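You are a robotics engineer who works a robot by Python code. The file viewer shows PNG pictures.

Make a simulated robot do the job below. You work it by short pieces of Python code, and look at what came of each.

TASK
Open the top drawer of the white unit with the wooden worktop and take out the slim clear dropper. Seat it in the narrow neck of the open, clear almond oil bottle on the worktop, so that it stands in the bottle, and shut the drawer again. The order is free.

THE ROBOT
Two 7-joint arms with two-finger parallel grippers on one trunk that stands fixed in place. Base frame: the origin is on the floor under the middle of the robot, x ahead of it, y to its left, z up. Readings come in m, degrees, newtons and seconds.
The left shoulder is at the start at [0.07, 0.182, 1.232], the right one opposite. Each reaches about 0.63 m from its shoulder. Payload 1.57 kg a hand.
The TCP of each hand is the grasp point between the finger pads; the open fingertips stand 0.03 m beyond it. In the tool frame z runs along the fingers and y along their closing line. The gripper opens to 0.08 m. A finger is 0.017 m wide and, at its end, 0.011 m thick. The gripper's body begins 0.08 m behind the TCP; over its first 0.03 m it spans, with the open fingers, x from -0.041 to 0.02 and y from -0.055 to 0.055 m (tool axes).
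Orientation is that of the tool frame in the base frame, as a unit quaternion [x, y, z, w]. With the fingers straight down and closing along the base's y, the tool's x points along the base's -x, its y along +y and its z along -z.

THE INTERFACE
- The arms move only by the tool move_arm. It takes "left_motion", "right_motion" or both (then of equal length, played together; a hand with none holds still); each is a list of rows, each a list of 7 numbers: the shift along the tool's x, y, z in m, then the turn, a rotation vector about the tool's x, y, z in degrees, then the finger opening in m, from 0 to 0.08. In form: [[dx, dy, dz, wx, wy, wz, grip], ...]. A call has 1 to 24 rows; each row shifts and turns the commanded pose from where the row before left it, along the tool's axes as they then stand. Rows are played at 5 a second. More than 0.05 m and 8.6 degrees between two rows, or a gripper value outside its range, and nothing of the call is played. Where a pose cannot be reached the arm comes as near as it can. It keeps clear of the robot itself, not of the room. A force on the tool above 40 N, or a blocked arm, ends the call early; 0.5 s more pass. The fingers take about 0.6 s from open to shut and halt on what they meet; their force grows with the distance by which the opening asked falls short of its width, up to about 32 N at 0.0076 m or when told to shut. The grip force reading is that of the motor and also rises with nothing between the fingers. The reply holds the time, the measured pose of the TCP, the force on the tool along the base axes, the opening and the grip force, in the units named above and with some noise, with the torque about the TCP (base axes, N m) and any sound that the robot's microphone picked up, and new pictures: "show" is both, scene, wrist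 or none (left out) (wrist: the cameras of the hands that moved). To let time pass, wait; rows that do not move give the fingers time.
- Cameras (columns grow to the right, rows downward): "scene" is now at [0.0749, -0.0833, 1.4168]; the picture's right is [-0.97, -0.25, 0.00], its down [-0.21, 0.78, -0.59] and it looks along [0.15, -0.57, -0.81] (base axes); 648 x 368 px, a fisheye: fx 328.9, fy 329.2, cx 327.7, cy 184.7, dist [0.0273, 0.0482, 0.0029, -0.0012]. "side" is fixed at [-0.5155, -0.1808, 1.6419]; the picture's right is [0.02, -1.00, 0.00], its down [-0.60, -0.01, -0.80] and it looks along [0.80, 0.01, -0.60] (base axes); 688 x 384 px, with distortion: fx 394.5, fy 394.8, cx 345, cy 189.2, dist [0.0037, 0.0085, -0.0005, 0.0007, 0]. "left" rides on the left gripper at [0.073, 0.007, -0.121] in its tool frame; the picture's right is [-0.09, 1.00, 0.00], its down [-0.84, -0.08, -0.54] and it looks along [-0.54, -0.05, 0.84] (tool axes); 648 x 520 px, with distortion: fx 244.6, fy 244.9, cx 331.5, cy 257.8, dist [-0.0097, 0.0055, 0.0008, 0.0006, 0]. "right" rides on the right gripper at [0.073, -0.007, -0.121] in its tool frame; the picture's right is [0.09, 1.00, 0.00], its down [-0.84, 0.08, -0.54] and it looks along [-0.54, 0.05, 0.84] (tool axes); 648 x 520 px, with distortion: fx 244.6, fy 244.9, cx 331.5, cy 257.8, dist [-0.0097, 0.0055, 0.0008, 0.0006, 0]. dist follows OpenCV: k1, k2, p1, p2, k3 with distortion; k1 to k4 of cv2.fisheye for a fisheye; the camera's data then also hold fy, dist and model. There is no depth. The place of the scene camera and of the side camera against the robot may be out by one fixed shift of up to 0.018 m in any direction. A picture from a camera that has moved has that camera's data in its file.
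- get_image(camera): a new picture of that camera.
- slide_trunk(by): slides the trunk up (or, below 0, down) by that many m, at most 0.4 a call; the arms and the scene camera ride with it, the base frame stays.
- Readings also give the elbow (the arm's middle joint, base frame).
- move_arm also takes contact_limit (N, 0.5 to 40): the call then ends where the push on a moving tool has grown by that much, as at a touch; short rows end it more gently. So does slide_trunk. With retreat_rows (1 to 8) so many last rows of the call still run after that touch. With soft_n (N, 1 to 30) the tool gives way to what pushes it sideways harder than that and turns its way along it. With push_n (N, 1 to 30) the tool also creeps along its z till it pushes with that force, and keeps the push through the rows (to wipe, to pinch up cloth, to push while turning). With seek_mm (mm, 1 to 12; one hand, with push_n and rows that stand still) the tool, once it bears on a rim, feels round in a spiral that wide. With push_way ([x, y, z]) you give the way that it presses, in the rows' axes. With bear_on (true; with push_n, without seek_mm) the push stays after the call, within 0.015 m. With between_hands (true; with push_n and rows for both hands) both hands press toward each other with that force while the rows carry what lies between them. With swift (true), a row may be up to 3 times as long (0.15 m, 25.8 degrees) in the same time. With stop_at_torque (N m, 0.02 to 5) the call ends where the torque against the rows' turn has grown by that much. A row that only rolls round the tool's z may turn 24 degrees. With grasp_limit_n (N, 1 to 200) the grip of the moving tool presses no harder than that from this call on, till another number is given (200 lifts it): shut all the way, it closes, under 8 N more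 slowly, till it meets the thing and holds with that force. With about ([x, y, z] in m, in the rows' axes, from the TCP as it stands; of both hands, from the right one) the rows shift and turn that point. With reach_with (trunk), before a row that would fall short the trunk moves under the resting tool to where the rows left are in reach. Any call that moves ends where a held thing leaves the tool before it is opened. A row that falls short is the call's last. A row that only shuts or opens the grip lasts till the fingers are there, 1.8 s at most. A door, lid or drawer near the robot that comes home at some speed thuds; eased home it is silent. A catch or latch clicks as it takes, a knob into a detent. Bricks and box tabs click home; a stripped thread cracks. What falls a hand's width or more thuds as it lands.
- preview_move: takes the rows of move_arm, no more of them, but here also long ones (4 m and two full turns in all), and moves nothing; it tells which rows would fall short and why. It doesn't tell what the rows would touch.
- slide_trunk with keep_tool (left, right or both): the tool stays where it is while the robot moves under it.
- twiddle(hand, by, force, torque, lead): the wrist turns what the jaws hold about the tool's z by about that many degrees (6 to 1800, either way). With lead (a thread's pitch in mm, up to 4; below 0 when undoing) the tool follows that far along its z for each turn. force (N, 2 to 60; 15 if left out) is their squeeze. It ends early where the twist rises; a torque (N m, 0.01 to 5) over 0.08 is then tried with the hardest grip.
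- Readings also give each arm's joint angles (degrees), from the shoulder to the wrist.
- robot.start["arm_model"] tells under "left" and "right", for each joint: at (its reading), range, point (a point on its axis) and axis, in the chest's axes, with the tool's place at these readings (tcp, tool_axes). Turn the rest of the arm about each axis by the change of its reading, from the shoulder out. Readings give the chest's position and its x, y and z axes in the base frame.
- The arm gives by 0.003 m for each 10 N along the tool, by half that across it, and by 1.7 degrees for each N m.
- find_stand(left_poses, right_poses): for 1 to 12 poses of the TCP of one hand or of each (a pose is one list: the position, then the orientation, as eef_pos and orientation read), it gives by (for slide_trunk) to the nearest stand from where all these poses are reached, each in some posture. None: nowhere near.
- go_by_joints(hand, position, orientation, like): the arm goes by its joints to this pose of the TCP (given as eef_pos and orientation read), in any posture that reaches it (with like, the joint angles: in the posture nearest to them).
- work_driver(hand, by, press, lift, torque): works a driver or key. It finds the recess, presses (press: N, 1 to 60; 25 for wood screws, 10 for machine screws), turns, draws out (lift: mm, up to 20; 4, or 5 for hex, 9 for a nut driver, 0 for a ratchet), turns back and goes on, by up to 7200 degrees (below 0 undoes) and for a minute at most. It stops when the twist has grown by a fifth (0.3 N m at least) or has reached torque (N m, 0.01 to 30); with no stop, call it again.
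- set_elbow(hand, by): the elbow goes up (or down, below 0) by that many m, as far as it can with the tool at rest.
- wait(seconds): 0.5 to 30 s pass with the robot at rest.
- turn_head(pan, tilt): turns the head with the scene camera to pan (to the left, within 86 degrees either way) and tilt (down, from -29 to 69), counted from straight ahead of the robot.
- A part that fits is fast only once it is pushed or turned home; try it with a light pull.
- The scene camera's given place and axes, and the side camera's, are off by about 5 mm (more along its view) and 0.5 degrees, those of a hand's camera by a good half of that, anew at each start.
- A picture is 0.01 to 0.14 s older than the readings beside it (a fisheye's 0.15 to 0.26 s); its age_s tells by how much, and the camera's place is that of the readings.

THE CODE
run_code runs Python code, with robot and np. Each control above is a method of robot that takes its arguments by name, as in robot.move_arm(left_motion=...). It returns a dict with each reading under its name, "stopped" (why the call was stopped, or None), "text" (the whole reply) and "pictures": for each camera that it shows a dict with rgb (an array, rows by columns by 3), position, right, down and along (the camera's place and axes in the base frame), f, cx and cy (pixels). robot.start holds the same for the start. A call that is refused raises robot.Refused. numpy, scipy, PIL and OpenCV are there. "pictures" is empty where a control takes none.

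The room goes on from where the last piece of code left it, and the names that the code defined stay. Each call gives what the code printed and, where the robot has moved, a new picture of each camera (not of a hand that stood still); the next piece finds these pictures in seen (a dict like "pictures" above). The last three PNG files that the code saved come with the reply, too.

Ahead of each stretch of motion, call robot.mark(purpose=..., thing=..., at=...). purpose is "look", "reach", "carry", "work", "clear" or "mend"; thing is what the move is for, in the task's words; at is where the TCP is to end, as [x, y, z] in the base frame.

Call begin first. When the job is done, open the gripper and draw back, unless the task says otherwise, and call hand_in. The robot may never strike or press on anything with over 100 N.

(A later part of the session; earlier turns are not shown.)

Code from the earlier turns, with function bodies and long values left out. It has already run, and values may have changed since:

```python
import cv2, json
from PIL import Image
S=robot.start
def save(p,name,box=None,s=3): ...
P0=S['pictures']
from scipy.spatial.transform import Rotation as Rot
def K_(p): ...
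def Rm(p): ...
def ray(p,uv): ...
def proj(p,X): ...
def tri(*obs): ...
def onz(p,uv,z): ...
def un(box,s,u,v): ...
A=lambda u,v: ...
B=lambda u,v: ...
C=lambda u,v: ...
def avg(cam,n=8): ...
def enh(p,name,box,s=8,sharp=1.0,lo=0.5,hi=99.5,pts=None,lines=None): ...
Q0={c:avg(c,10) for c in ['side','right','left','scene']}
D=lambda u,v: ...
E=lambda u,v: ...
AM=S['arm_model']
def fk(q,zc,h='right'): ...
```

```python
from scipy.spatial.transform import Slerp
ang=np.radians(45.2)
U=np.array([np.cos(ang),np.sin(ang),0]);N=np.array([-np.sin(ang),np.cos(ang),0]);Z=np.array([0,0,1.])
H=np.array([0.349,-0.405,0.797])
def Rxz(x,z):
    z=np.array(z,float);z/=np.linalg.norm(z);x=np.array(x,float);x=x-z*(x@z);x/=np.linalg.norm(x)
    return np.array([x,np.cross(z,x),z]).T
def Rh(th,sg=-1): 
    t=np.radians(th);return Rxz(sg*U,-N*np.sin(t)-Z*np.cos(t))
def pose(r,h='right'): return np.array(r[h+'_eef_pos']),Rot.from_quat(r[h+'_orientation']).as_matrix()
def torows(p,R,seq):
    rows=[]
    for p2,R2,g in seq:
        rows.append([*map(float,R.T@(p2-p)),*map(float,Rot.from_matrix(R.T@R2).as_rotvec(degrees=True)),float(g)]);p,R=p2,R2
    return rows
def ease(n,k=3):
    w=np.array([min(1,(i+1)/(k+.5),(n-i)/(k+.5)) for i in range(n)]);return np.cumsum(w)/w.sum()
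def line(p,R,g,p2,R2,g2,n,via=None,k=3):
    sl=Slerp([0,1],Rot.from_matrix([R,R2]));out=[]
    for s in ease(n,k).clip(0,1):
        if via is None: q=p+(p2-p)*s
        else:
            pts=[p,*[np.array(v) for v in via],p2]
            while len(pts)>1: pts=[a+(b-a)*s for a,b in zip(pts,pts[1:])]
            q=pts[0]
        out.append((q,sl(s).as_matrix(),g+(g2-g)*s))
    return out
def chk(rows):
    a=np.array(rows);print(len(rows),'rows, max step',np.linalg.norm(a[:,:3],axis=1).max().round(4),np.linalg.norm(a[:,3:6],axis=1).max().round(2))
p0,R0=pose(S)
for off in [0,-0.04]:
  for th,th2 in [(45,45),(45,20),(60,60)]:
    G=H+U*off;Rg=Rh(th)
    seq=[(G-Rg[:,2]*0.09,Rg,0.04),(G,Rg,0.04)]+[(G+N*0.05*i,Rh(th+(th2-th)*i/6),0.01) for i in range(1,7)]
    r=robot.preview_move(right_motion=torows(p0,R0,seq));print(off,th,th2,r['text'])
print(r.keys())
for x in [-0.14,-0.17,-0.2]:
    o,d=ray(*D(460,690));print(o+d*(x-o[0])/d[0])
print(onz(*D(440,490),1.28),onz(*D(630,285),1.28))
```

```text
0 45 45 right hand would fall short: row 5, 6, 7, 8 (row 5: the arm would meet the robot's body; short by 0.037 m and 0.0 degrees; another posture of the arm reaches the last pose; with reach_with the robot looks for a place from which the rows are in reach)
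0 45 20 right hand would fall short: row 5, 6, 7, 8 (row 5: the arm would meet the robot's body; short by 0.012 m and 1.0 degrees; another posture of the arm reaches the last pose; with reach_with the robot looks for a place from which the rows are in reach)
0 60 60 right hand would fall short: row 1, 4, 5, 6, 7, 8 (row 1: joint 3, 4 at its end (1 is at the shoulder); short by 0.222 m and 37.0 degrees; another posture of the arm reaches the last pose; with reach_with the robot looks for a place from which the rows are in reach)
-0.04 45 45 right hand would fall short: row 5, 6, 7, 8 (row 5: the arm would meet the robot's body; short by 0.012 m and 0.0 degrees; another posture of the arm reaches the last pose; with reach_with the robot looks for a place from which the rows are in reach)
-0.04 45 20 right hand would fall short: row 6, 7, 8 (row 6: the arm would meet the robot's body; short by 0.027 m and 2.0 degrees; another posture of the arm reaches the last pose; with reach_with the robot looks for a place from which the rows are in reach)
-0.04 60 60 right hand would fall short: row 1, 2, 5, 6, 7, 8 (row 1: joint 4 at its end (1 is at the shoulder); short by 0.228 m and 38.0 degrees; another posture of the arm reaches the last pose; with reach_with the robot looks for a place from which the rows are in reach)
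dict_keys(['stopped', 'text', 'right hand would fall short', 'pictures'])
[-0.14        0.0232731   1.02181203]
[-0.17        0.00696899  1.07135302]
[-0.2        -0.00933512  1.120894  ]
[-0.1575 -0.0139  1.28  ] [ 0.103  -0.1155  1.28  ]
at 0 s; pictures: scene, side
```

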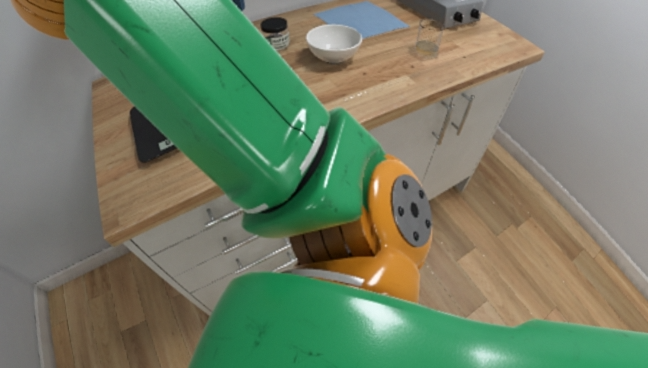

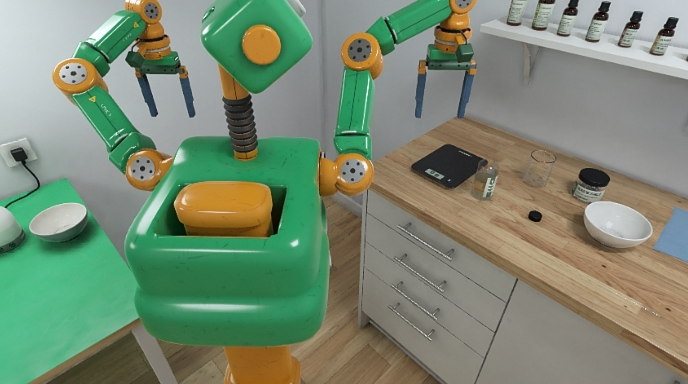

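```python
from scipy.optimize import least_squares
rng_=np.array(AM['right']['range'])
def ik(p,R,q0,zc=1.2321,fix=None,w=1e-4):
    def f(q):
        a,b,_=fk(q,zc);e=[*(a-p),*(0.2*Rot.from_matrix(R.T@b).as_rotvec()),*(w*np.radians(q-q0))]
        if fix: e.append(0.1*np.radians(q[fix[0]]-fix[1]))
        return e
    q0=np.array(q0,float)
    s=least_squares(f,q0.clip(rng_[:,0]+.1,rng_[:,1]-.1),bounds=(rng_[:,0],rng_[:,1]),x_scale=30,max_nfev=60)
    return s.x,np.linalg.norm(s.fun[:6])
np.set_printoptions(precision=3,suppress=True,linewidth=170)
for zc in [1.2321,1.29]:
 for pull in [-1,0,0.12,0.25]:
  for q3 in [0,30,60,90]:
    G=H-U*0.03+N*pull if pull>=0 else H-U*0.03-Rh(42)[:,2]*0.09
    q,e=ik(G,Rh(42),[0,30,q3,80,0,0,0],zc,(2,q3));pts=fk(q,zc)[2]
    print(zc,pull,q.round(0),round(e,4),'elbow',pts[3],'wrist',pts[5])
```

```text
1.2321 -1 [-34.  42.   0. 116.  -7. -61. -12.] 0.0 elbow [-0.001 -0.33   1.085] wrist [ 0.185 -0.285  1.02 ]
1.2321 -1 [-22.  -2.  30. 116.  -5. -56. -69.] 0.0 elbow [ 0.008 -0.187  1.021] wrist [ 0.185 -0.285  1.02 ]
1.2321 -1 [   0.  -23.   58.  115.    2.  -56. -111.] 0.0043 elbow [ 0.083 -0.115  1.024] wrist [ 0.185 -0.291  1.021]
1.2321 -1 [  28.  -23.   90.  112.    4.  -65. -144.] 0.025 elbow [ 0.17  -0.118  1.047] wrist [ 0.182 -0.319  1.024]
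1.2321 0 [-13.  31.  -0.  79.  -7. -41. -26.] 0.0 elbow [ 0.05  -0.297  1.045] wrist [ 0.228 -0.327  0.953]
1.2321 0 [ -6.   8.  30.  79.  -5. -38. -68.] 0.0 elbow [ 0.066 -0.223  1.016] wrist [ 0.228 -0.327  0.953]
1.2321 0 [  10.   -8.   60.   79.    0.  -37. -110.] 0.0 elbow [ 0.118 -0.17   1.018] wrist [ 0.228 -0.327  0.953]
1.2321 0 [  27.  -14.   91.   78. -164.   36.   26.] 0.0144 elbow [ 0.167 -0.153  1.037] wrist [ 0.214 -0.325  0.94 ]
1.2321 0.12 [-36.  18.  -0. 104. -29. -46. -15.] 0.0 elbow [-0.034 -0.251  1.051] wrist [ 0.143 -0.243  0.953]
1.2321 0.12 [-27. -15.  30. 104. -12. -32. -70.] 0.0 elbow [-0.012 -0.139  1.033] wrist [ 0.143 -0.243  0.953]
1.2321 0.12 [ -15.  -23.   51.  101.   13.  -35. -110.] 0.0176 elbow [ 0.03  -0.113  1.028] wrist [ 0.14  -0.266  0.951]
1.2321 0.12 [  13.  -23.   90.   95. -154.   53.   27.] 0.0461 elbow [ 0.116 -0.118  1.027] wrist [ 0.134 -0.302  0.944]
1.2321 0.25 [-56. -10.  -0. 109. -65. -31.  -5.] 0.0 elbow [-0.096 -0.143  1.093] wrist [ 0.051 -0.151  0.953]
1.2321 0.25 [-53. -23.  17. 108. -37. -13. -41.] 0.0162 elbow [-0.081 -0.103  1.093] wrist [ 0.045 -0.172  0.95 ]
1.2321 0.25 [ -49.  -23.   29.  105. -145.   15.   69.] 0.0446 elbow [-0.073 -0.107  1.084] wrist [ 0.035 -0.209  0.945]
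1.2321 0.25 [-11. -23.  90.  39. -63.  61. -62.] 0.0995 elbow [ 0.029 -0.118  1.026] wrist [-0.01  -0.154  0.83 ]
1.29 -1 [-27.  28.  -0.  97. -16. -48. -18.] 0.0 elbow [ 0.003 -0.287  1.109] wrist [ 0.185 -0.285  1.02 ]
1.29 -1 [-18.  -3.  30.  97.  -8. -40. -68.] 0.0 elbow [ 0.019 -0.183  1.076] wrist [ 0.185 -0.285  1.02 ]
1.29 -1 [   1.  -22.   60.   97.    4.  -39. -113.] 0.0 elbow [ 0.083 -0.12   1.08 ] wrist [ 0.185 -0.285  1.02 ]
1.29 -1 [  22.  -23.   90.   94. -164.   45.   30.] 0.0143 elbow [ 0.148 -0.118  1.095] wrist [ 0.179 -0.301  1.014]
1.29 0 [ -1.  23.  -0.  50. -22. -22. -21.] 0.0 elbow [ 0.089 -0.269  1.089] wrist [ 0.228 -0.327  0.953]
1.29 0 [  3.  10.  30.  50. -13. -18. -63.] 0.0 elbow [ 0.1   -0.232  1.078] wrist [ 0.228 -0.327  0.953]
1.29 0 [  12.    0.   60.   50.    6.  -17. -114.] 0.0 elbow [ 0.128 -0.204  1.079] wrist [ 0.228 -0.327  0.953]
1.29 0 [  25.   -3.   90.   50. -161.   20.   22.] 0.0 elbow [ 0.163 -0.194  1.091] wrist [ 0.228 -0.327  0.953]
1.29 0.12 [-27.  13.   0.  80. -42. -33.  -5.] 0.0 elbow [-0.006 -0.231  1.09 ] wrist [ 0.143 -0.243  0.953]
1.29 0.12 [-21. -10.  30.  80. -24. -18. -55.] 0.0 elbow [ 0.011 -0.156  1.08 ] wrist [ 0.143 -0.243  0.953]
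1.29 0.12 [  -7.  -23.   59.   80.   24.  -18. -129.] 0.0027 elbow [ 0.057 -0.115  1.081] wrist [ 0.142 -0.245  0.951]
1.29 0.12 [  11.  -23.   90.   73. -135.   29.    6.] 0.0176 elbow [ 0.111 -0.118  1.084] wrist [ 0.14  -0.259  0.941]
1.29 0.25 [-44.  -7.  -0.  86. -82. -30.  19.] 0.0 elbow [-0.066 -0.156  1.119] wrist [ 0.051 -0.151  0.953]
1.29 0.25 [ -40.  -23.   23.   84. -113.   -8.   32.] 0.0089 elbow [-0.046 -0.106  1.12 ] wrist [ 0.047 -0.16   0.948]
1.29 0.25 [-26. -23.  47.  61. -34.  24. -59.] 0.046 elbow [-0.009 -0.112  1.097] wrist [ 0.023 -0.177  0.907]
1.29 0.25 [ -7. -23.  90.  38. -61.  49. -67.] 0.0574 elbow [ 0.044 -0.118  1.082] wrist [ 0.02  -0.147  0.882]
at 0 s; pictures: none, as the robot has not moved
```

```python
def Rh2(th,ph,sg=-1):
    t=np.radians(th);f=np.radians(ph)
    z=(-N*np.sin(t)-Z*np.cos(t))*np.cos(f)+U*np.sin(f)
    return Rxz(sg*U,z)
def PQ(p,R): return [*map(float,p),*map(float,Rot.from_matrix(R).as_quat())]
for ph in [0,15,25,35]:
    G=H-U*0.02;Rg=Rh2(44,ph)
    seq=[(G-Rg[:,2]*0.09,Rg,0.04),(G,Rg,0.04)]+[(G+N*0.05*i,Rg,0.01) for i in range(1,8)]
    r=robot.preview_move(right_motion=torows(p0,R0,seq));print(ph,r['text'])
    print('   ',robot.find_stand(right_poses=[PQ(a,b) for a,b,c in seq[:8]])['text'])
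    for q3 in [-20,10]:
      for i in [0,1,4,6,7]:
        q,e=ik(seq[i][0],Rg,[0,30,q3,80,0,-30,0],1.2321,(2,q3));pts=fk(q,1.2321)[2]
        print('      ',i,q.round(0),round(e,4),'elbow',pts[3],'wrist',pts[5])
```

```text
0 right hand would fall short: row 5, 6, 7, 8, 9 (row 5: the arm would meet the robot's body; short by 0.023 m and 0.0 degrees; another posture of the arm reaches the last pose; with reach_with the robot looks for a place from which the rows are in reach)
    by: -0.1
       0 [-26.  57. -20. 115. -11. -66.  10.] 0.0 elbow [ 0.034 -0.362  1.111] wrist [ 0.187 -0.272  1.013]
       1 [ -9.  42. -20.  79. -12. -43.  -2.] 0.0 elbow [ 0.065 -0.324  1.064] wrist [ 0.231 -0.316  0.948]
       4 [-35.  30. -20. 105. -39. -59.  10.] 0.0 elbow [-0.024 -0.286  1.063] wrist [ 0.125 -0.211  0.948]
       6 [-50.  10. -20. 106. -65. -54.  14.] 0.0 elbow [-0.083 -0.214  1.078] wrist [ 0.054 -0.14   0.948]
       7 [-57.  -0. -20. 102. -82. -50.  21.] 0.0 elbow [-0.102 -0.174  1.096] wrist [ 0.019 -0.105  0.948]
       0 [-30.  21.  10. 115. -12. -58. -33.] 0.0 elbow [-0.013 -0.264  1.046] wrist [ 0.187 -0.272  1.013]
       1 [-11.  21.  10.  79. -12. -38. -38.] 0.0 elbow [ 0.053 -0.264  1.029] wrist [ 0.231 -0.316  0.948]
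       4 [-38.  -3.  10. 105. -37. -35. -29.] 0.0 elbow [-0.048 -0.174  1.047] wrist [ 0.125 -0.211  0.948]
       6 [-54. -23.   9. 106. -72. -20.  -8.] 0.0015 elbow [-0.08  -0.101  1.094] wrist [ 0.053 -0.142  0.948]
       7 [ -61.  -23.    3.  102. -103.  -22.   25.] 0.0079 elbow [-0.095 -0.098  1.115] wrist [ 0.015 -0.114  0.945]
15 right hand would fall short: row 1, 2, 3, 4, 5, 6, 7, 8, 9 (row 1: joint 3, 5 at its end (1 is at the shoulder); short by 0.029 m and 5.0 degrees; another posture of the arm reaches the last pose; with reach_with the robot looks for a place from which the rows are in reach)
    by: -0.1
       0 [-44.  76. -20. 109. -33. -42.  50.] 0.0 elbow [ 0.043 -0.393  1.175] wrist [ 0.137 -0.332  1.005]
       1 [-15.  49. -20.  75. -19. -19.  12.] 0.0 elbow [ 0.051 -0.344  1.084] wrist [ 0.197 -0.358  0.943]
       4 [-43.  41. -20. 102. -50. -40.  31.] 0.0 elbow [-0.03  -0.319  1.092] wrist [ 0.09  -0.253  0.943]
       6 [-56.  22. -20. 104. -76. -40.  35.] 0.0 elbow [-0.088 -0.257  1.098] wrist [ 0.019 -0.182  0.943]
       7 [-61.  11. -20. 100. -94. -39.  43.] 0.0 elbow [-0.109 -0.218  1.109] wrist [-0.016 -0.147  0.943]
       0 [-50.  45.  10. 109.  -9. -29.  -5.] 0.0 elbow [-0.031 -0.341  1.118] wrist [ 0.137 -0.332  1.005]
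       1 [-18.  29.  10.  75.  21. -19. -58.] 0.0 elbow [ 0.034 -0.293  1.046] wrist [ 0.197 -0.358  0.943]
       4 [-46.   9.  10. 102. -22. -17. -28.] 0.0 elbow [-0.068 -0.222  1.066] wrist [ 0.09  -0.253  0.943]
       6 [-58. -12.  10. 104. -95.  -4.  28.] 0.0 elbow [-0.102 -0.143  1.101] wrist [ 0.019 -0.182  0.943]
       7 [ -64.  -19.    8.  100. -164.  -11.   91.] 0.0013 elbow [-0.107 -0.115  1.121] wrist [-0.015 -0.147  0.943]
25 every row is in reach
    by: -0.1
       0 [-51.  78. -20.  98. -67. -34.  85.] 0.0 elbow [ 0.043 -0.395  1.182] wrist [ 0.112 -0.376  0.993]
       1 [-15.  50. -20.  65.  64.   5. -70.] 0.0 elbow [ 0.052 -0.346  1.086] wrist [ 0.179 -0.389  0.934]
       4 [-45.  45. -20.  96. -73. -30.  58.] 0.0 elbow [-0.028 -0.332  1.104] wrist [ 0.072 -0.283  0.934]
       6 [-57.  28. -20.  99. -94. -34.  59.] 0.0 elbow [-0.083 -0.278  1.107] wrist [ 0.001 -0.213  0.934]
       7 [ -61.   18.  -20.   95. -110.  -36.   66.] 0.0 elbow [-0.104 -0.243  1.113] wrist [-0.034 -0.178  0.934]
       0 [-56.  52.  10.  98. -52.  -9.  46.] 0.0 elbow [-0.026 -0.358  1.141] wrist [ 0.112 -0.376  0.993]
       1 [ -17.   33.   10.   65.   89.  -15. -122.] 0.0 elbow [ 0.037 -0.306  1.053] wrist [ 0.178 -0.389  0.934]
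       4 [-48.  17.  10.  96.   5.  -2. -47.] 0.0 elbow [-0.069 -0.249  1.076] wrist [ 0.072 -0.283  0.934]
       6 [-59.  -2.  10.  99. -12.  10. -47.] 0.0 elbow [-0.107 -0.177  1.102] wrist [ 0.001 -0.213  0.934]
       7 [ -65.   -5.    3.   97. -164.  -17.  103.] 0.0043 elbow [-0.118 -0.167  1.119] wrist [-0.031 -0.177  0.936]
35 right hand would fall short: row 2, 3, 4, 5, 6, 7, 8, 9 (row 2: joint 3, 5 at its end (1 is at the shoulder); short by 0.012 m and 1.0 degrees; another posture of the arm reaches the last pose; with reach_with the robot looks for a place from which the rows are in reach)
    by: -0.1
       0 [-47.  71. -20.  79.  66.  33. -52.] 0.0 elbow [ 0.027 -0.387  1.163] wrist [ 0.092 -0.421  0.974]
       1 [ -9.  47. -20.  47.  -1.  26.  -8.] 0.0 elbow [ 0.065 -0.338  1.077] wrist [ 0.165 -0.42   0.921]
       4 [ -44.   46.  -20.   86. -111.  -27.   98.] 0.0 elbow [-0.024 -0.335  1.105] wrist [ 0.059 -0.315  0.921]
       6 [ -56.   32.  -20.   90. -120.  -34.   89.] 0.0 elbow [-0.074 -0.292  1.108] wrist [-0.012 -0.244  0.921]
       7 [ -60.   23.  -20.   88. -131.  -37.   91.] 0.0 elbow [-0.096 -0.261  1.111] wrist [-0.048 -0.209  0.921]
       0 [-50.  51.  10.  79.   2.  20. -11.] 0.0 elbow [-0.02  -0.354  1.128] wrist [ 0.093 -0.421  0.974]
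       1 [-11.  35.  10.  47. -51.  31.  16.] 0.0 elbow [ 0.059 -0.313  1.055] wrist [ 0.165 -0.42   0.921]
       4 [-47.  22.  10.  86. -24.  15. -13.] 0.0 elbow [-0.061 -0.269  1.078] wrist [ 0.059 -0.315  0.921]
       6 [-58.   5.  10.  90. -20.  23. -32.] 0.0 elbow [-0.103 -0.207  1.098] wrist [-0.012 -0.244  0.921]
       7 [-62.  -3.  10.  88. -21.  30. -39.] 0.0 elbow [-0.113 -0.176  1.11 ] wrist [-0.048 -0.209  0.921]
at 0 s; pictures: scene, side
```

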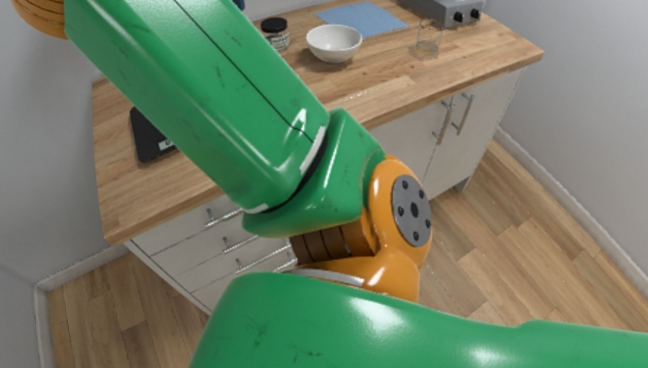

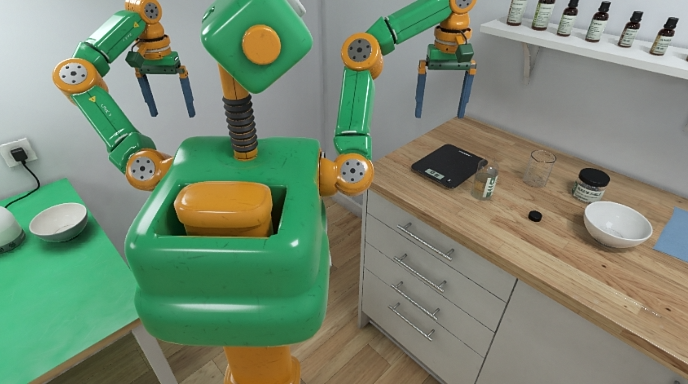

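```python
G=H-U*0.02;Rg=Rh2(44,15)
Ppre=G-Rg[:,2]*0.09+U*0.02
q0=np.array(S['right_joint angles'])
for q3 in [-10,0]:
    qpre,e=ik(Ppre,Rg,[-40,60,q3,100,-20,-40,20],1.2321,(2,q3));print(qpre,e,Ppre)
    for s in np.linspace(0,1,13):
        p,R,pts=fk(q0+(qpre-q0)*s,1.2321)
        dl=(Ppre-p0)/np.linalg.norm(Ppre-p0);dev=np.linalg.norm(np.cross(p-p0,dl))
        tip=p+R[:,2]*0.03
        print(round(s,2),p,'dev',dev.round(3),'tip d,u,z',np.array([-tip@N,tip@U,tip[2]]),'z',R[:,2],'elb',pts[3])
b=np.array([.44,-.577,1.03]);print(-b@N,b@U)
```

```text
[-43.849  64.45  -10.    110.574 -22.929 -39.714  27.649] 4.5522503604514465e-08 [ 0.29  -0.379  0.86 ]
0.0 [ 0.264 -0.37   1.283] dev 0.003 tip d,u,z [ 0.448 -0.077  1.253] z [ 0.001 -0.002 -1.   ] elb [ 0.218 -0.198  1.394]
0.08 [ 0.213 -0.439  1.248] dev 0.089 tip d,u,z [ 0.457 -0.173  1.22 ] z [-0.341 -0.198 -0.919] elb [ 0.251 -0.219  1.351]
0.17 [ 0.148 -0.487  1.259] dev 0.168 tip d,u,z [ 0.441 -0.263  1.239] z [-0.685 -0.334 -0.647] elb [ 0.271 -0.238  1.301]
0.25 [ 0.105 -0.51   1.314] dev 0.214 tip d,u,z [ 0.423 -0.315  1.307] z [-0.898 -0.389 -0.205] elb [ 0.276 -0.257  1.249]
0.33 [ 0.109 -0.508  1.39 ] dev 0.207 tip d,u,z [ 0.424 -0.31   1.399] z [-0.88  -0.364  0.306] elb [ 0.267 -0.275  1.199]
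0.42 [ 0.168 -0.486  1.453] dev 0.151 tip d,u,z [ 0.455 -0.246  1.475] z [-0.61  -0.282  0.74 ] elb [ 0.245 -0.291  1.155]
0.5 [ 0.267 -0.454  1.47 ] dev 0.09 tip d,u,z [ 0.51  -0.141  1.5  ] z [-0.163 -0.176  0.971] elb [ 0.213 -0.307  1.121]
0.58 [ 0.376 -0.42   1.427] dev 0.128 tip d,u,z [ 0.571 -0.028  1.455] z [ 0.332 -0.081  0.94 ] elb [ 0.174 -0.322  1.098]
0.67 [ 0.459 -0.392  1.327] dev 0.196 tip d,u,z [0.618 0.061 1.347] z [ 0.736 -0.027  0.676] elb [ 0.134 -0.336  1.088]
0.75 [ 0.494 -0.373  1.192] dev 0.222 tip d,u,z [0.634 0.103 1.2  ] z [ 0.96  -0.027  0.277] elb [ 0.095 -0.348  1.09 ]
0.83 [ 0.47  -0.366  1.052] dev 0.19 tip d,u,z [0.614 0.09  1.048] z [ 0.987 -0.081 -0.139] elb [ 0.061 -0.359  1.102]
0.92 [ 0.396 -0.369  0.935] dev 0.11 tip d,u,z [0.563 0.031 0.921] z [ 0.861 -0.175 -0.478] elb [ 0.035 -0.369  1.122]
1.0 [ 0.29  -0.379  0.86 ] dev 0.0 tip d,u,z [ 0.493 -0.057  0.839] z [ 0.658 -0.289 -0.695] elb [ 0.018 -0.378  1.146]
[-45.69   53.591  -0.    110.575 -15.905 -35.791   9.612] 4.056062699447172e-08 [ 0.29  -0.379  0.86 ]
0.0 [ 0.264 -0.37   1.283] dev 0.003 tip d,u,z [ 0.448 -0.077  1.253] z [ 0.001 -0.002 -1.   ] elb [ 0.218 -0.198  1.394]
0.08 [ 0.22  -0.435  1.246] dev 0.081 tip d,u,z [ 0.46  -0.165  1.218] z [-0.329 -0.196 -0.924] elb [ 0.252 -0.215  1.35 ]
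0.17 [ 0.163 -0.483  1.249] dev 0.155 tip d,u,z [ 0.45  -0.249  1.229] z [-0.658 -0.343 -0.67 ] elb [ 0.273 -0.232  1.3  ]
0.25 [ 0.122 -0.511  1.293] dev 0.202 tip d,u,z [ 0.437 -0.303  1.285] z [-0.869 -0.423 -0.256] elb [ 0.279 -0.247  1.247]
0.33 [ 0.122 -0.517  1.359] dev 0.206 tip d,u,z [ 0.441 -0.309  1.365] z [-0.872 -0.433  0.23 ] elb [ 0.271 -0.263  1.195]
0.42 [ 0.17  -0.505  1.416] dev 0.166 tip d,u,z [ 0.471 -0.261  1.436] z [-0.641 -0.386  0.663] elb [ 0.25  -0.277  1.148]
0.5 [ 0.255 -0.481  1.438] dev 0.115 tip d,u,z [ 0.522 -0.173  1.466] z [-0.232 -0.305  0.924] elb [ 0.217 -0.291  1.111]
0.58 [ 0.354 -0.451  1.406] dev 0.126 tip d,u,z [ 0.579 -0.07   1.435] z [ 0.245 -0.218  0.945] elb [ 0.178 -0.304  1.084]
0.67 [ 0.436 -0.422  1.321] dev 0.179 tip d,u,z [0.624 0.019 1.343] z [ 0.663 -0.152  0.733] elb [ 0.134 -0.317  1.07 ]
0.75 [ 0.475 -0.398  1.197] dev 0.205 tip d,u,z [0.64  0.069 1.208] z [ 0.924 -0.123  0.363] elb [ 0.091 -0.328  1.069]
0.83 [ 0.46  -0.383  1.063] dev 0.182 tip d,u,z [0.621 0.07  1.061] z [ 0.988 -0.139 -0.06 ] elb [ 0.051 -0.339  1.079]
0.92 [ 0.394 -0.377  0.943] dev 0.108 tip d,u,z [0.568 0.024 0.93 ] z [ 0.879 -0.198 -0.434] elb [ 0.017 -0.349  1.099]
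1.0 [ 0.29  -0.379  0.86 ] dev 0.0 tip d,u,z [ 0.493 -0.057  0.839] z [ 0.658 -0.289 -0.695] elb [-0.007 -0.358  1.125]
0.7187850632250633 -0.099383262597591
at 0 s; pictures: none, as the robot has not moved
```

```python
for sg in [1,-1]:
 for th in [42]:
  for ph in [0,10,15,20,25,30]:
    G=H-U*0.02;Rg=Rh2(th,ph,sg)
    seq=line(p0,R0,0.08,G-Rg[:,2]*0.08,Rg,0.04,16,k=0)+[(G,Rg,0.04)]+[(G+N*0.05*i,Rg,0.01) for i in range(1,7)]
    r=robot.preview_move(right_motion=torows(p0,R0,seq));print(sg,th,ph,r['text'][:170])
```

```text
1 42 0 right hand would fall short: row 14, 15, 16, 17, 18, 19, 20, 21, 22, 23 (row 14: joint 3, 5 at its end (1 is at the shoulder); short by 0.01 m and 3.0 degrees; another po
1 42 10 right hand would fall short: row 16, 17, 18, 19, 20, 21, 22, 23 (row 16: joint 3, 5 at its end (1 is at the shoulder); short by 0.025 m and 8.0 degrees; another posture o
1 42 15 right hand would fall short: row 16, 17, 18, 19, 20, 21, 22, 23 (row 16: joint 3, 5 at its end (1 is at the shoulder); short by 0.01 m and 3.0 degrees; another posture of
1 42 20 right hand would fall short: row 17, 18, 19, 20, 21, 22, 23 (row 17: joint 3, 5 at its end (1 is at the shoulder); short by 0.06 m and 0.0 degrees; another posture of the
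1 42 25 right hand would fall short: row 18, 19, 20, 21, 22, 23 (row 18: joint 3, 5 at its end (1 is at the shoulder); short by 0.052 m and 1.0 degrees; another posture of the ar
1 42 30 right hand would fall short: row 18, 19, 20, 21, 22, 23 (row 18: joint 3, 5 at its end (1 is at the shoulder); short by 0.041 m and 0.0 degrees; another posture of the ar
-1 42 0 right hand would fall short: row 20, 21, 22, 23 (row 20: the arm would meet the robot's body; short by 0.018 m and 0.0 degrees; another posture of the arm reaches the las
-1 42 10 right hand would fall short: row 15, 16, 17, 18, 19, 20, 21, 22, 23 (row 15: joint 3, 5 at its end (1 is at the shoulder); short by 0.015 m and 2.0 degrees; another postu
-1 42 15 right hand would fall short: row 16, 17, 18, 19, 20, 21, 22, 23 (row 16: joint 3, 5 at its end (1 is at the shoulder); short by 0.015 m and 2.0 degrees; another posture o
-1 42 20 right hand would fall short: row 17, 18, 19, 20, 21, 22, 23 (row 17: joint 3, 5 at its end (1 is at the shoulder); short by 0.06 m and 0.0 degrees; another posture of the
-1 42 25 right hand would fall short: row 18, 19, 20, 21, 22, 23 (row 18: joint 3, 5 at its end (1 is at the shoulder); short by 0.052 m and 1.0 degrees; another posture of the ar
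-1 42 30 right hand would fall short: row 18, 19, 20, 21, 22, 23 (row 18: joint 3, 5 at its end (1 is at the shoulder); short by 0.041 m and 0.0 degrees; another posture of the ar
at 0 s; pictures: scene, side
```

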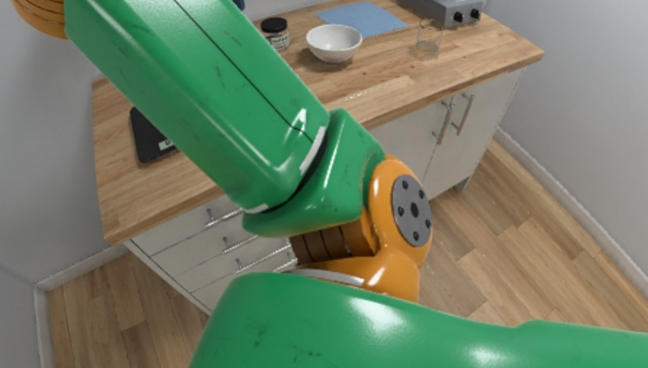

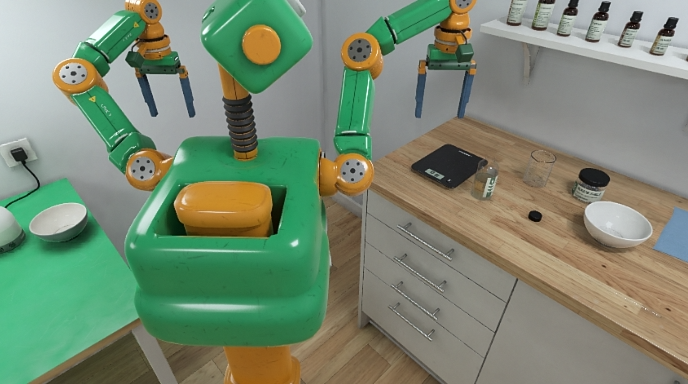

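```python
def jpath(qa,qb,n=11,zc=1.2321):
    pa=fk(qa,zc)[0];pb=fk(qb,zc)[0];dl=(pb-pa)/np.linalg.norm(pb-pa)
    for s in np.linspace(0,1,n):
        p,R,pts=fk(qa+(qb-qa)*s,zc);dev=np.linalg.norm(np.cross(p-pa,dl));tip=p+R[:,2]*0.03
        print('  ',round(s,2),p,'dev',dev.round(3),'tip d,u,z',np.array([-tip@N,tip@U,tip[2]]),'z',R[:,2],'elb',pts[3])
for ph,q3 in [(10,-10),(10,10)]:
    G=H-U*0.03;Rg=Rh2(44,ph,1);Ppre=G-Rg[:,2]*0.09+U*0.01
    qpre,e=ik(Ppre,Rg,[-40,60,q3,100,150,40,20],1.2321,(2,q3));print(qpre,e,Ppre)
    jpath(q0,qpre)
    q=qpre
    for pull in [0,.1,.2,.25,.3]:
        q,e=ik(G+N*pull,Rg,q,w=1e-3);print('pull',pull,q.round(0),round(e,4),fk(q,1.2321)[2][[3,5]].ravel())
```

```text
[-43.813  64.486 -10.    112.797 161.193  46.299  24.114] 4.291947177367362e-08 [ 0.28  -0.387  0.861]
   0.0 [ 0.264 -0.37   1.283] dev 0.0 tip d,u,z [ 0.448 -0.077  1.253] z [ 0.001 -0.002 -1.   ] elb [ 0.218 -0.198  1.394]
   0.1 [ 0.262 -0.423  1.223] dev 0.051 tip d,u,z [ 0.484 -0.12   1.194] z [-0.113 -0.1   -0.989] elb [ 0.256 -0.223  1.341]
   0.2 [ 0.236 -0.48   1.184] dev 0.111 tip d,u,z [ 0.506 -0.185  1.156] z [-0.264 -0.273 -0.925] elb [ 0.274 -0.246  1.28 ]
   0.3 [ 0.202 -0.534  1.178] dev 0.173 tip d,u,z [ 0.521 -0.256  1.155] z [-0.425 -0.491 -0.761] elb [ 0.272 -0.268  1.219]
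   0.4 [ 0.184 -0.577  1.205] dev 0.22 tip d,u,z [ 0.541 -0.306  1.191] z [-0.519 -0.71  -0.475] elb [ 0.25  -0.288  1.164]
   0.5 [ 0.203 -0.601  1.244] dev 0.237 tip d,u,z [ 0.576 -0.312  1.24 ] z [-0.457 -0.881 -0.121] elb [ 0.213 -0.307  1.121]
   0.6 [ 0.263 -0.599  1.263] dev 0.229 tip d,u,z [ 0.625 -0.264  1.268] z [-0.197 -0.964  0.179] elb [ 0.166 -0.325  1.095]
   0.7 [ 0.343 -0.572  1.228] dev 0.214 tip d,u,z [ 0.67  -0.18   1.236] z [ 0.201 -0.938  0.282] elb [ 0.118 -0.341  1.087]
   0.8 [ 0.398 -0.521  1.129] dev 0.193 tip d,u,z [ 0.679 -0.095  1.133] z [ 0.577 -0.809  0.112] elb [ 0.074 -0.355  1.096]
   0.9 [ 0.383 -0.456  0.99 ] dev 0.131 tip d,u,z [ 0.622 -0.051  0.982] z [ 0.749 -0.603 -0.276] elb [ 0.039 -0.367  1.117]
   1.0 [ 0.28  -0.387  0.861] dev 0.0 tip d,u,z [ 0.492 -0.072  0.84 ] z [ 0.608 -0.359 -0.708] elb [ 0.018 -0.378  1.146]
pull 0 [-14.  51. -24.  77. 163.  27.  13.] 0.0 [ 0.055 -0.347  1.088  0.2   -0.351  0.946]
pull 0.1 [-35.  44. -18.  99. 145.  40.  22.] 0.0 [-0.006 -0.33   1.088  0.129 -0.28   0.946]
pull 0.2 [-48.  34. -24. 106. 124.  50.  29.] 0.0 [-0.054 -0.296  1.091  0.058 -0.21   0.946]
pull 0.25 [-52.  28. -29. 106. 112.  53.  34.] 0.0 [-0.073 -0.275  1.094  0.023 -0.175  0.946]
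pull 0.3 [-54.  22. -35. 101. 102.  58.  40.] 0.0 [-0.087 -0.254  1.096 -0.013 -0.14   0.946]
[-46.574  42.897   5.798 112.31  164.     38.484  -1.959] 0.009151460631220193 [ 0.28  -0.387  0.861]
   0.0 [ 0.264 -0.37   1.283] dev 0.0 tip d,u,z [ 0.448 -0.077  1.253] z [ 0.001 -0.002 -1.   ] elb [ 0.218 -0.198  1.394]
   0.1 [ 0.274 -0.417  1.221] dev 0.045 tip d,u,z [ 0.489 -0.107  1.192] z [-0.106 -0.112 -0.988] elb [ 0.258 -0.215  1.341]
   0.2 [ 0.263 -0.468  1.174] dev 0.094 tip d,u,z [ 0.518 -0.158  1.146] z [-0.233 -0.284 -0.93 ] elb [ 0.279 -0.23   1.278]
   0.3 [ 0.241 -0.52   1.15 ] dev 0.147 tip d,u,z [ 0.54  -0.218  1.126] z [-0.356 -0.495 -0.793] elb [ 0.279 -0.245  1.213]
   0.4 [ 0.226 -0.565  1.152] dev 0.194 tip d,u,z [ 0.564 -0.266  1.135] z [-0.419 -0.71  -0.566] elb [ 0.259 -0.26   1.153]
   0.5 [ 0.235 -0.595  1.166] dev 0.222 tip d,u,z [ 0.597 -0.283  1.157] z [-0.357 -0.888 -0.291] elb [ 0.222 -0.274  1.103]
   0.6 [ 0.272 -0.602  1.169] dev 0.228 tip d,u,z [ 0.635 -0.26   1.167] z [-0.145 -0.988 -0.056] elb [ 0.173 -0.287  1.068]
   0.7 [ 0.323 -0.583  1.139] dev 0.215 tip d,u,z [ 0.665 -0.203  1.14 ] z [ 0.175 -0.984  0.037] elb [ 0.116 -0.299  1.052]
   0.8 [ 0.36  -0.538  1.065] dev 0.182 tip d,u,z [ 0.663 -0.136  1.063] z [ 0.492 -0.868 -0.071] elb [ 0.06  -0.311  1.054]
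   0.9 [ 0.35  -0.469  0.961] dev 0.115 tip d,u,z [ 0.607 -0.086  0.951] z [ 0.673 -0.653 -0.348] elb [ 0.01  -0.322  1.074]
   1.0 [ 0.276 -0.387  0.861] dev 0.0 tip d,u,z [ 0.49  -0.074  0.84 ] z [ 0.635 -0.37  -0.679] elb [-0.03  -0.333  1.107]
pull 0 [-14.  50. -22.  77. 164.  26.  11.] 0.0 [ 0.054 -0.346  1.086  0.2   -0.351  0.946]
pull 0.1 [-36.  43. -16.  99. 145.  39.  19.] 0.0 [-0.01  -0.326  1.086  0.129 -0.28   0.946]
pull 0.2 [-49.  32. -21. 106. 123.  48.  27.] 0.0 [-0.059 -0.29   1.091  0.058 -0.21   0.946]
pull 0.25 [-53.  26. -27. 106. 112.  51.  33.] 0.0 [-0.077 -0.27   1.094  0.023 -0.175  0.946]
pull 0.3 [-55.  21. -33. 101. 100.  56.  39.] 0.0 [-0.091 -0.249  1.098 -0.013 -0.14   0.946]
at 0 s; pictures: none, as the robot has not moved
```

```python
from scipy.optimize import minimize
_m=AM['right'];_ax=[np.array(a)/np.linalg.norm(a) for a in _m['axis']];_pt=np.array(_m['point']);_Cx=np.array(S['chest axes']).T
_Kx=[np.array([[0,-a[2],a[1]],[a[2],0,-a[0]],[-a[1],a[0],0]]) for a in _ax]
def fkv(Q,zc=1.2321):
    Q=np.atleast_2d(Q);n=len(Q);R=np.tile(np.eye(3),(n,1,1));t=np.zeros((n,3));pts=[]
    for i in range(7):
        th=np.radians(Q[:,i]-_m['at'][i])[:,None,None];Ri=np.eye(3)+np.sin(th)*_Kx[i]+(1-np.cos(th))*(_Kx[i]@_Kx[i]);c=_pt[i]
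        pts.append(R@c+t);t=np.einsum('nij,nj->ni',R,c-Ri@c)+t;R=R@Ri
    o=np.array([0.0025,-0.0008,zc])
    return (R@np.array(_m['tcp'])+t)@_Cx.T+o,_Cx@R@np.array(_m['tool_axes']).T,np.stack(pts,1)@_Cx.T+o
def cost(qm,qb,det=False):
    s=np.linspace(0,1,13)[:,None];Q=np.vstack([q0+(qm-q0)*s,(qm+(qb-qm)*s)[1:]])
    p,R,pts=fkv(Q);L=np.linalg.norm(np.diff(p,axis=0),axis=1).sum()
    a=np.arccos(((np.einsum('nij,nij->n',R[1:],R[:-1])-1)/2).clip(-1,1)).sum()
    tip=p+R[:,:,2]*0.03;d=-tip@N
    pen=np.maximum(0,d-(0.5+np.maximum(0,tip[:,2]-0.97)*0.5).clip(0,0.6)).sum()
    J=np.linalg.norm(np.radians(np.diff(Q,axis=0)),axis=1).sum()
    if det: return L,np.degrees(a),pen,J
    return L+0.1*a+3*pen+0.02*J
res=[]
for sg,seed in [(-1,[-40,60,0,100,-20,-40,20]),(1,[-40,60,0,100,150,40,20]),(1,[-40,60,0,100,-10,-40,150])]:
  for ph,q3 in [(12,-15),(12,10)]:
    G=H-U*0.02;Rg=Rh2(44,ph,sg);Ppre=G-Rg[:,2]*0.09+U*0.01
    seed[2]=q3
    qb,e=ik(Ppre,Rg,seed,1.2321,(2,q3))
    best=min((minimize(cost,(q0+(qb-q0)*f+np.random.randn(7)*15).clip(rng_[:,0]+6,rng_[:,1]-6),args=(qb,),method='Powell',bounds=rng_+[5,-5],options={'maxfev':2500}) for f in [.4,.6]),key=lambda r:r.fun)
    print(sg,ph,qb.round(0),round(e,4),best.x.round(0),round(best.fun,3),np.array(cost(best.x,qb,True)));res.append((sg,ph,qb,best.x))
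```

```text
-1 12 [-41.  68. -15. 112. -21. -45.  30.] 0.0 [-30.   9.  36.  57.  -7.  97.  19.] 1.383 [  0.645 348.56    0.      6.487]
-1 12 [-43.  38.  10. 112.  -4. -38. -18.] 0.0 [-45. -18.  41.  97.  -3.  67.   4.] 1.299 [  0.568 349.671   0.      6.062]
1 12 [-41.  68. -15. 112. 159.  45.  30.] 0.0 [-21.  -4. -11. 118. 100.  91.  30.] 1.062 [  0.519 248.363   0.      5.49 ]
1 12 [-46.  44.   5. 112. 164.  36.  -1.] 0.0091 [-18.  -8.  -1. 124. 112.  86.  16.] 1.017 [  0.493 238.708   0.      5.381]
1 12 [-38.  46.  -0. 111.  -9. -45. 172.] 0.0177 [-27. -18.  30.  73.   6.  66. 122.] 1.258 [  0.623 297.991   0.      5.777]
1 12 [-43.  38.  10. 112.  -4. -38. 162.] 0.0 [-32. -18.  27.  86.  14.  60. 118.] 1.2 [  0.579 292.467   0.      5.538]
at 0 s; pictures: none, as the robot has not moved
```

```python
for i in [0,2]:
    sg,ph,qb,qm=res[i];print(sg,qm,qb);jpath(q0,qm,8);print();jpath(qm,qb,6)
```

```text
-1 [-30.359   9.129  35.988  56.64   -7.449  96.673  19.414] [-41.194  67.898 -15.    112.101 -21.353 -45.43   30.122]
   0.0 [ 0.264 -0.37   1.283] dev 0.0 tip d,u,z [ 0.448 -0.077  1.253] z [ 0.001 -0.002 -1.   ] elb [ 0.218 -0.198  1.394]
   0.14 [ 0.236 -0.397  1.233] dev 0.036 tip d,u,z [ 0.439 -0.129  1.207] z [-0.516 -0.127 -0.847] elb [ 0.269 -0.204  1.322]
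   0.29 [ 0.208 -0.414  1.214] dev 0.065 tip d,u,z [ 0.426 -0.17   1.202] z [-0.88  -0.217 -0.423] elb [ 0.288 -0.209  1.236]
   0.43 [ 0.201 -0.422  1.212] dev 0.075 tip d,u,z [ 0.425 -0.183  1.217] z [-0.953 -0.266  0.145] elb [ 0.271 -0.213  1.15 ]
   0.57 [ 0.219 -0.418  1.201] dev 0.062 tip d,u,z [ 0.44  -0.163  1.221] z [-0.696 -0.269  0.665] elb [ 0.222 -0.218  1.078]
   0.71 [ 0.244 -0.403  1.161] dev 0.044 tip d,u,z [ 0.458 -0.123  1.189] z [-0.192 -0.225  0.955] elb [ 0.148 -0.222  1.031]
   0.86 [ 0.248 -0.378  1.086] dev 0.035 tip d,u,z [ 0.453 -0.088  1.113] z [ 0.386 -0.138  0.912] elb [ 0.062 -0.226  1.017]
   1.0 [ 0.204 -0.344  0.994] dev 0.0 tip d,u,z [ 0.405 -0.084  1.011] z [ 0.831 -0.014  0.557] elb [-0.022 -0.23   1.039]

   0.0 [ 0.204 -0.344  0.994] dev 0.0 tip d,u,z [ 0.405 -0.084  1.011] z [ 0.831 -0.014  0.557] elb [-0.022 -0.23   1.039]
   0.2 [ 0.284 -0.354  0.961] dev 0.051 tip d,u,z [ 0.469 -0.028  0.968] z [0.967 0.111 0.229] elb [-0.021 -0.27   1.052]
   0.4 [ 0.33  -0.347  0.917] dev 0.073 tip d,u,z [0.495 0.011 0.913] z [ 0.976  0.169 -0.138] elb [-0.015 -0.306  1.071]
   0.6 [ 0.339 -0.344  0.876] dev 0.067 tip d,u,z [0.5   0.016 0.862] z [ 0.882  0.105 -0.459] elb [-0.005 -0.337  1.095]
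   0.8 [ 0.32  -0.357  0.853] dev 0.04 tip d,u,z [ 0.496 -0.013  0.833] z [ 0.748 -0.08  -0.659] elb [ 0.01  -0.363  1.122]
   1.0 [ 0.285 -0.382  0.86 ] dev 0.0 tip d,u,z [ 0.492 -0.064  0.839] z [ 0.629 -0.331 -0.704] elb [ 0.029 -0.383  1.152]
1 [-20.767  -4.267 -11.488 118.241  99.739  91.139  30.08 ] [-41.182  67.927 -15.    112.092 158.68   45.422  30.125]
   0.0 [ 0.264 -0.37   1.283] dev 0.0 tip d,u,z [ 0.448 -0.077  1.253] z [ 0.001 -0.002 -1.   ] elb [ 0.218 -0.198  1.394]
   0.14 [ 0.26  -0.394  1.231] dev 0.031 tip d,u,z [ 0.46  -0.104  1.203] z [-0.232 -0.142 -0.962] elb [ 0.266 -0.195  1.329]
   0.29 [ 0.25  -0.416  1.197] dev 0.058 tip d,u,z [ 0.468 -0.135  1.172] z [-0.44  -0.334 -0.834] elb [ 0.288 -0.191  1.251]
   0.43 [ 0.247 -0.43   1.174] dev 0.075 tip d,u,z [ 0.478 -0.155  1.155] z [-0.563 -0.553 -0.615] elb [ 0.28  -0.187  1.17 ]
   0.57 [ 0.257 -0.433  1.149] dev 0.08 tip d,u,z [ 0.492 -0.154  1.138] z [-0.54  -0.762 -0.358] elb [ 0.242 -0.181  1.096]
   0.71 [ 0.273 -0.419  1.108] dev 0.074 tip d,u,z [ 0.501 -0.132  1.103] z [-0.356 -0.92  -0.165] elb [ 0.179 -0.175  1.042]
   0.86 [ 0.277 -0.384  1.043] dev 0.052 tip d,u,z [ 0.486 -0.1    1.039] z [-0.079 -0.988 -0.136] elb [ 0.099 -0.168  1.015]
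   1.0 [ 0.247 -0.327  0.965] dev 0.0 tip d,u,z [ 0.429 -0.075  0.955] z [ 0.16  -0.939 -0.305] elb [ 0.013 -0.162  1.021]

   0.0 [ 0.247 -0.327  0.965] dev 0.0 tip d,u,z [ 0.429 -0.075  0.955] z [ 0.16  -0.939 -0.305] elb [ 0.013 -0.162  1.021]
   0.2 [ 0.276 -0.348  0.944] dev 0.02 tip d,u,z [ 0.467 -0.063  0.935] z [ 0.388 -0.872 -0.299] elb [-0.001 -0.217  1.027]
   0.4 [ 0.294 -0.36   0.92 ] dev 0.029 tip d,u,z [ 0.49  -0.052  0.91 ] z [ 0.561 -0.751 -0.349] elb [-0.008 -0.269  1.046]
   0.6 [ 0.301 -0.368  0.896] dev 0.027 tip d,u,z [ 0.499 -0.048  0.883] z [ 0.659 -0.604 -0.448] elb [-0.006 -0.316  1.075]
   0.8 [ 0.297 -0.375  0.875] dev 0.016 tip d,u,z [ 0.499 -0.052  0.858] z [ 0.679 -0.458 -0.574] elb [ 0.006 -0.355  1.112]
   1.0 [ 0.285 -0.382  0.86 ] dev 0.0 tip d,u,z [ 0.492 -0.064  0.839] z [ 0.629 -0.331 -0.704] elb [ 0.029 -0.383  1.152]
at 0 s; pictures: none, as the robot has not moved
```

```python
import time
def costn(x,qb,det=False):
    W=np.vstack([q0,x.reshape(-1,7),qb]);s=np.linspace(0,1,11)[1:,None]
    Q=np.vstack([q0]+[a+(b-a)*s for a,b in zip(W,W[1:])])
    p,R,pts=fkv(Q);L=np.linalg.norm(np.diff(p,axis=0),axis=1).sum()
    a=(np.linalg.norm((R[1:]-R[:-1]).reshape(-1,9),axis=1)/2**.5).sum()
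    tip=p+R[:,:,2]*0.03;d=-tip@N
    pen=(np.maximum(0,d-(0.5+np.maximum(0,tip[:,2]-0.97)*0.7).clip(0,0.6))**2).sum()*30
    el=pts[:,3];pen+=(np.maximum(0,np.minimum(el[:,1]+0.205,0.22-el[:,0]))**2).sum()*60
    J=np.linalg.norm(np.radians(np.diff(Q,axis=0)),axis=1).sum()
    if det: return L,np.degrees(a),pen,J
    return L+0.15*a+3*pen+0.02*J
t0=time.time();res2=[]
G=H-U*0.02;Rg=Rh2(46,15,-1);Ppre=G-Rg[:,2]*0.08+U*0.01
qb,e=ik(Ppre,Rg,[-40,60,0,100,-20,-40,20],1.2321,(2,0));print(qb)
for k in [1,2]:
  for tr in range(6):
    x0=np.concatenate([(q0+(qb-q0)*(j+1)/(k+1)+np.random.randn(7)*[25,25,25,25,50,25,50]).clip(rng_[:,0]+6,rng_[:,1]-6) for j in range(k)])
    r=minimize(lambda x:costn(x*50,qb),x0/50,method='L-BFGS-B',bounds=np.tile(rng_+[5,-5],(k,1))/50,options={'maxiter':120})
    print(k,r.x.reshape(-1,7).__mul__(50).round(0).tolist(),round(r.fun,3),np.array(costn(r.x*50,qb,True)));res2.append(r.x*50)
print(time.time()-t0)
```

```text
[-44.297  49.784  -0.    106.018 -21.189 -31.913  10.239]
1 [[-39.0, 16.0, 39.0, 55.0, -4.0, 102.0, 10.0]] 1.603 [  0.597 335.28    0.001   6.325]
1 [[-39.0, 16.0, 39.0, 55.0, -4.0, 102.0, 10.0]] 1.603 [  0.597 335.28    0.001   6.325]
1 [[-39.0, 16.0, 39.0, 55.0, -4.0, 102.0, 10.0]] 1.603 [  0.597 335.279   0.001   6.325]
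1 [[-39.0, 16.0, 39.0, 55.0, -4.0, 102.0, 10.0]] 1.603 [  0.597 335.28    0.001   6.325]
1 [[-39.0, 16.0, 39.0, 55.0, -4.0, 102.0, 10.0]] 1.603 [  0.597 335.28    0.001   6.325]
1 [[-39.0, 16.0, 39.0, 55.0, -4.0, 102.0, 10.0]] 1.603 [  0.597 335.28    0.001   6.325]
2 [[40.0, -1.0, 54.0, 56.0, 13.0, 110.0, 48.0], [-55.0, 21.0, 42.0, 89.0, -12.0, 59.0, 14.0]] 1.527 [  0.519 338.374   0.      6.062]
2 [[5.0, 6.0, 52.0, 49.0, -2.0, 110.0, 30.0], [-52.0, 21.0, 38.0, 87.0, -16.0, 52.0, 8.0]] 1.519 [  0.517 334.96    0.      6.195]
2 [[40.0, -1.0, 54.0, 56.0, 13.0, 110.0, 48.0], [-55.0, 21.0, 42.0, 89.0, -12.0, 59.0, 14.0]] 1.527 [  0.519 338.37    0.      6.062]
2 [[63.0, -5.0, 58.0, 60.0, 18.0, 110.0, 59.0], [-54.0, 20.0, 43.0, 87.0, -11.0, 65.0, 16.0]] 1.535 [  0.525 339.351   0.      6.032]
2 [[5.0, 6.0, 52.0, 49.0, -2.0, 110.0, 30.0], [-52.0, 21.0, 38.0, 87.0, -16.0, 52.0, 8.0]] 1.519 [  0.517 334.962   0.      6.195]
2 [[40.0, -1.0, 54.0, 56.0, 13.0, 110.0, 48.0], [-55.0, 21.0, 42.0, 89.0, -12.0, 59.0, 14.0]] 1.527 [  0.519 338.373   0.      6.062]
2.317427635192871
at 0 s; pictures: none, as the robot has not moved
```

```python
for th,ph in [(44,0),(44,10),(44,18),(52,5),(52,12),(60,5)]:
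  for q3 in [-35,-20,0]:
    out=[]
    for pull in [0,0.25]:
        q,e=ik(H-U*0.02+N*pull,Rh2(th,ph,-1),[-20,40,q3,80,-30,-35,0],1.2321,(2,q3));q[4]+=180;q[5]*=-1;out.append(q.round(0))
    print(th,ph,*out)
```

```text
44 0 [ -3.  50. -35.  79. 169.  45.  11.] [-43.  24. -35. 106. 122.  69.  23.]
44 0 [ -9.  42. -20.  79. 168.  43.  -2.] [-50.  10. -20. 106. 115.  54.  14.]
44 0 [-12.  29.  -0.  79. 167.  40. -24.] [-55. -13.  -0. 106. 108.  30.  -0.]
44 10 [ -8.  55. -35.  77. 161.  30.  22.] [-47.  31. -35. 106. 116.  59.  34.]
44 10 [-14.  48. -20.  77. 166.  27.   5.] [-54.  18. -20. 106. 110.  45.  26.]
44 10 [-17.  35.  -0.  77. 179.  25. -27.] [-58.  -5.  -0. 106. 104.  21.  13.]
44 18 [-10.  56. -35.  72. 141.  18.  44.] [-49.  35. -35. 103. 107.  52.  46.]
44 18 [-16.  50. -20.  72. 155.  13.  19.] [-56.  24. -20. 103. 100.  38.  42.]
44 18 [-19.  38.  -0.  72. 199.  12. -43.] [-60.   3.  -0. 103.  84.  15.  40.]
52 5 [ -7.  48. -35.  75. 147.  40.  28.] [-45.  21. -35.  97. 105.  65.  35.]
52 5 [-13.  40. -20.  75. 146.  35.  16.] [-51.   9. -20.  97.  94.  50.  32.]
52 5 [-15.  27.  -0.  75. 148.  27.  -7.] [-55. -11.  -0.  97.  73.  28.  36.]
52 12 [-10.  50. -35.  73. 136.  31.  41.] [-47.  25. -35.  96.  99.  59.  44.]
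52 12 [-15.  43. -20.  73. 136.  25.  29.] [-53.  14. -20.  96.  88.  45.  43.]
52 12 [-18.  31.  -0.  73. 147.  17.  -1.] [-57.  -6.  -0.  96.  62.  25.  52.]
60 5 [ -7.  41. -35.  68. 129.  43.  40.] [-42.  15. -35.  85.  92.  68.  44.]
60 5 [-12.  35. -20.  68. 123.  36.  33.] [-48.   5. -20.  85.  79.  55.  45.]
60 5 [-14.  23.  -0.  68. 115.  25.  20.] [-51. -12.  -0.  85.  52.  38.  56.]
at 0 s; pictures: none, as the robot has not moved
```

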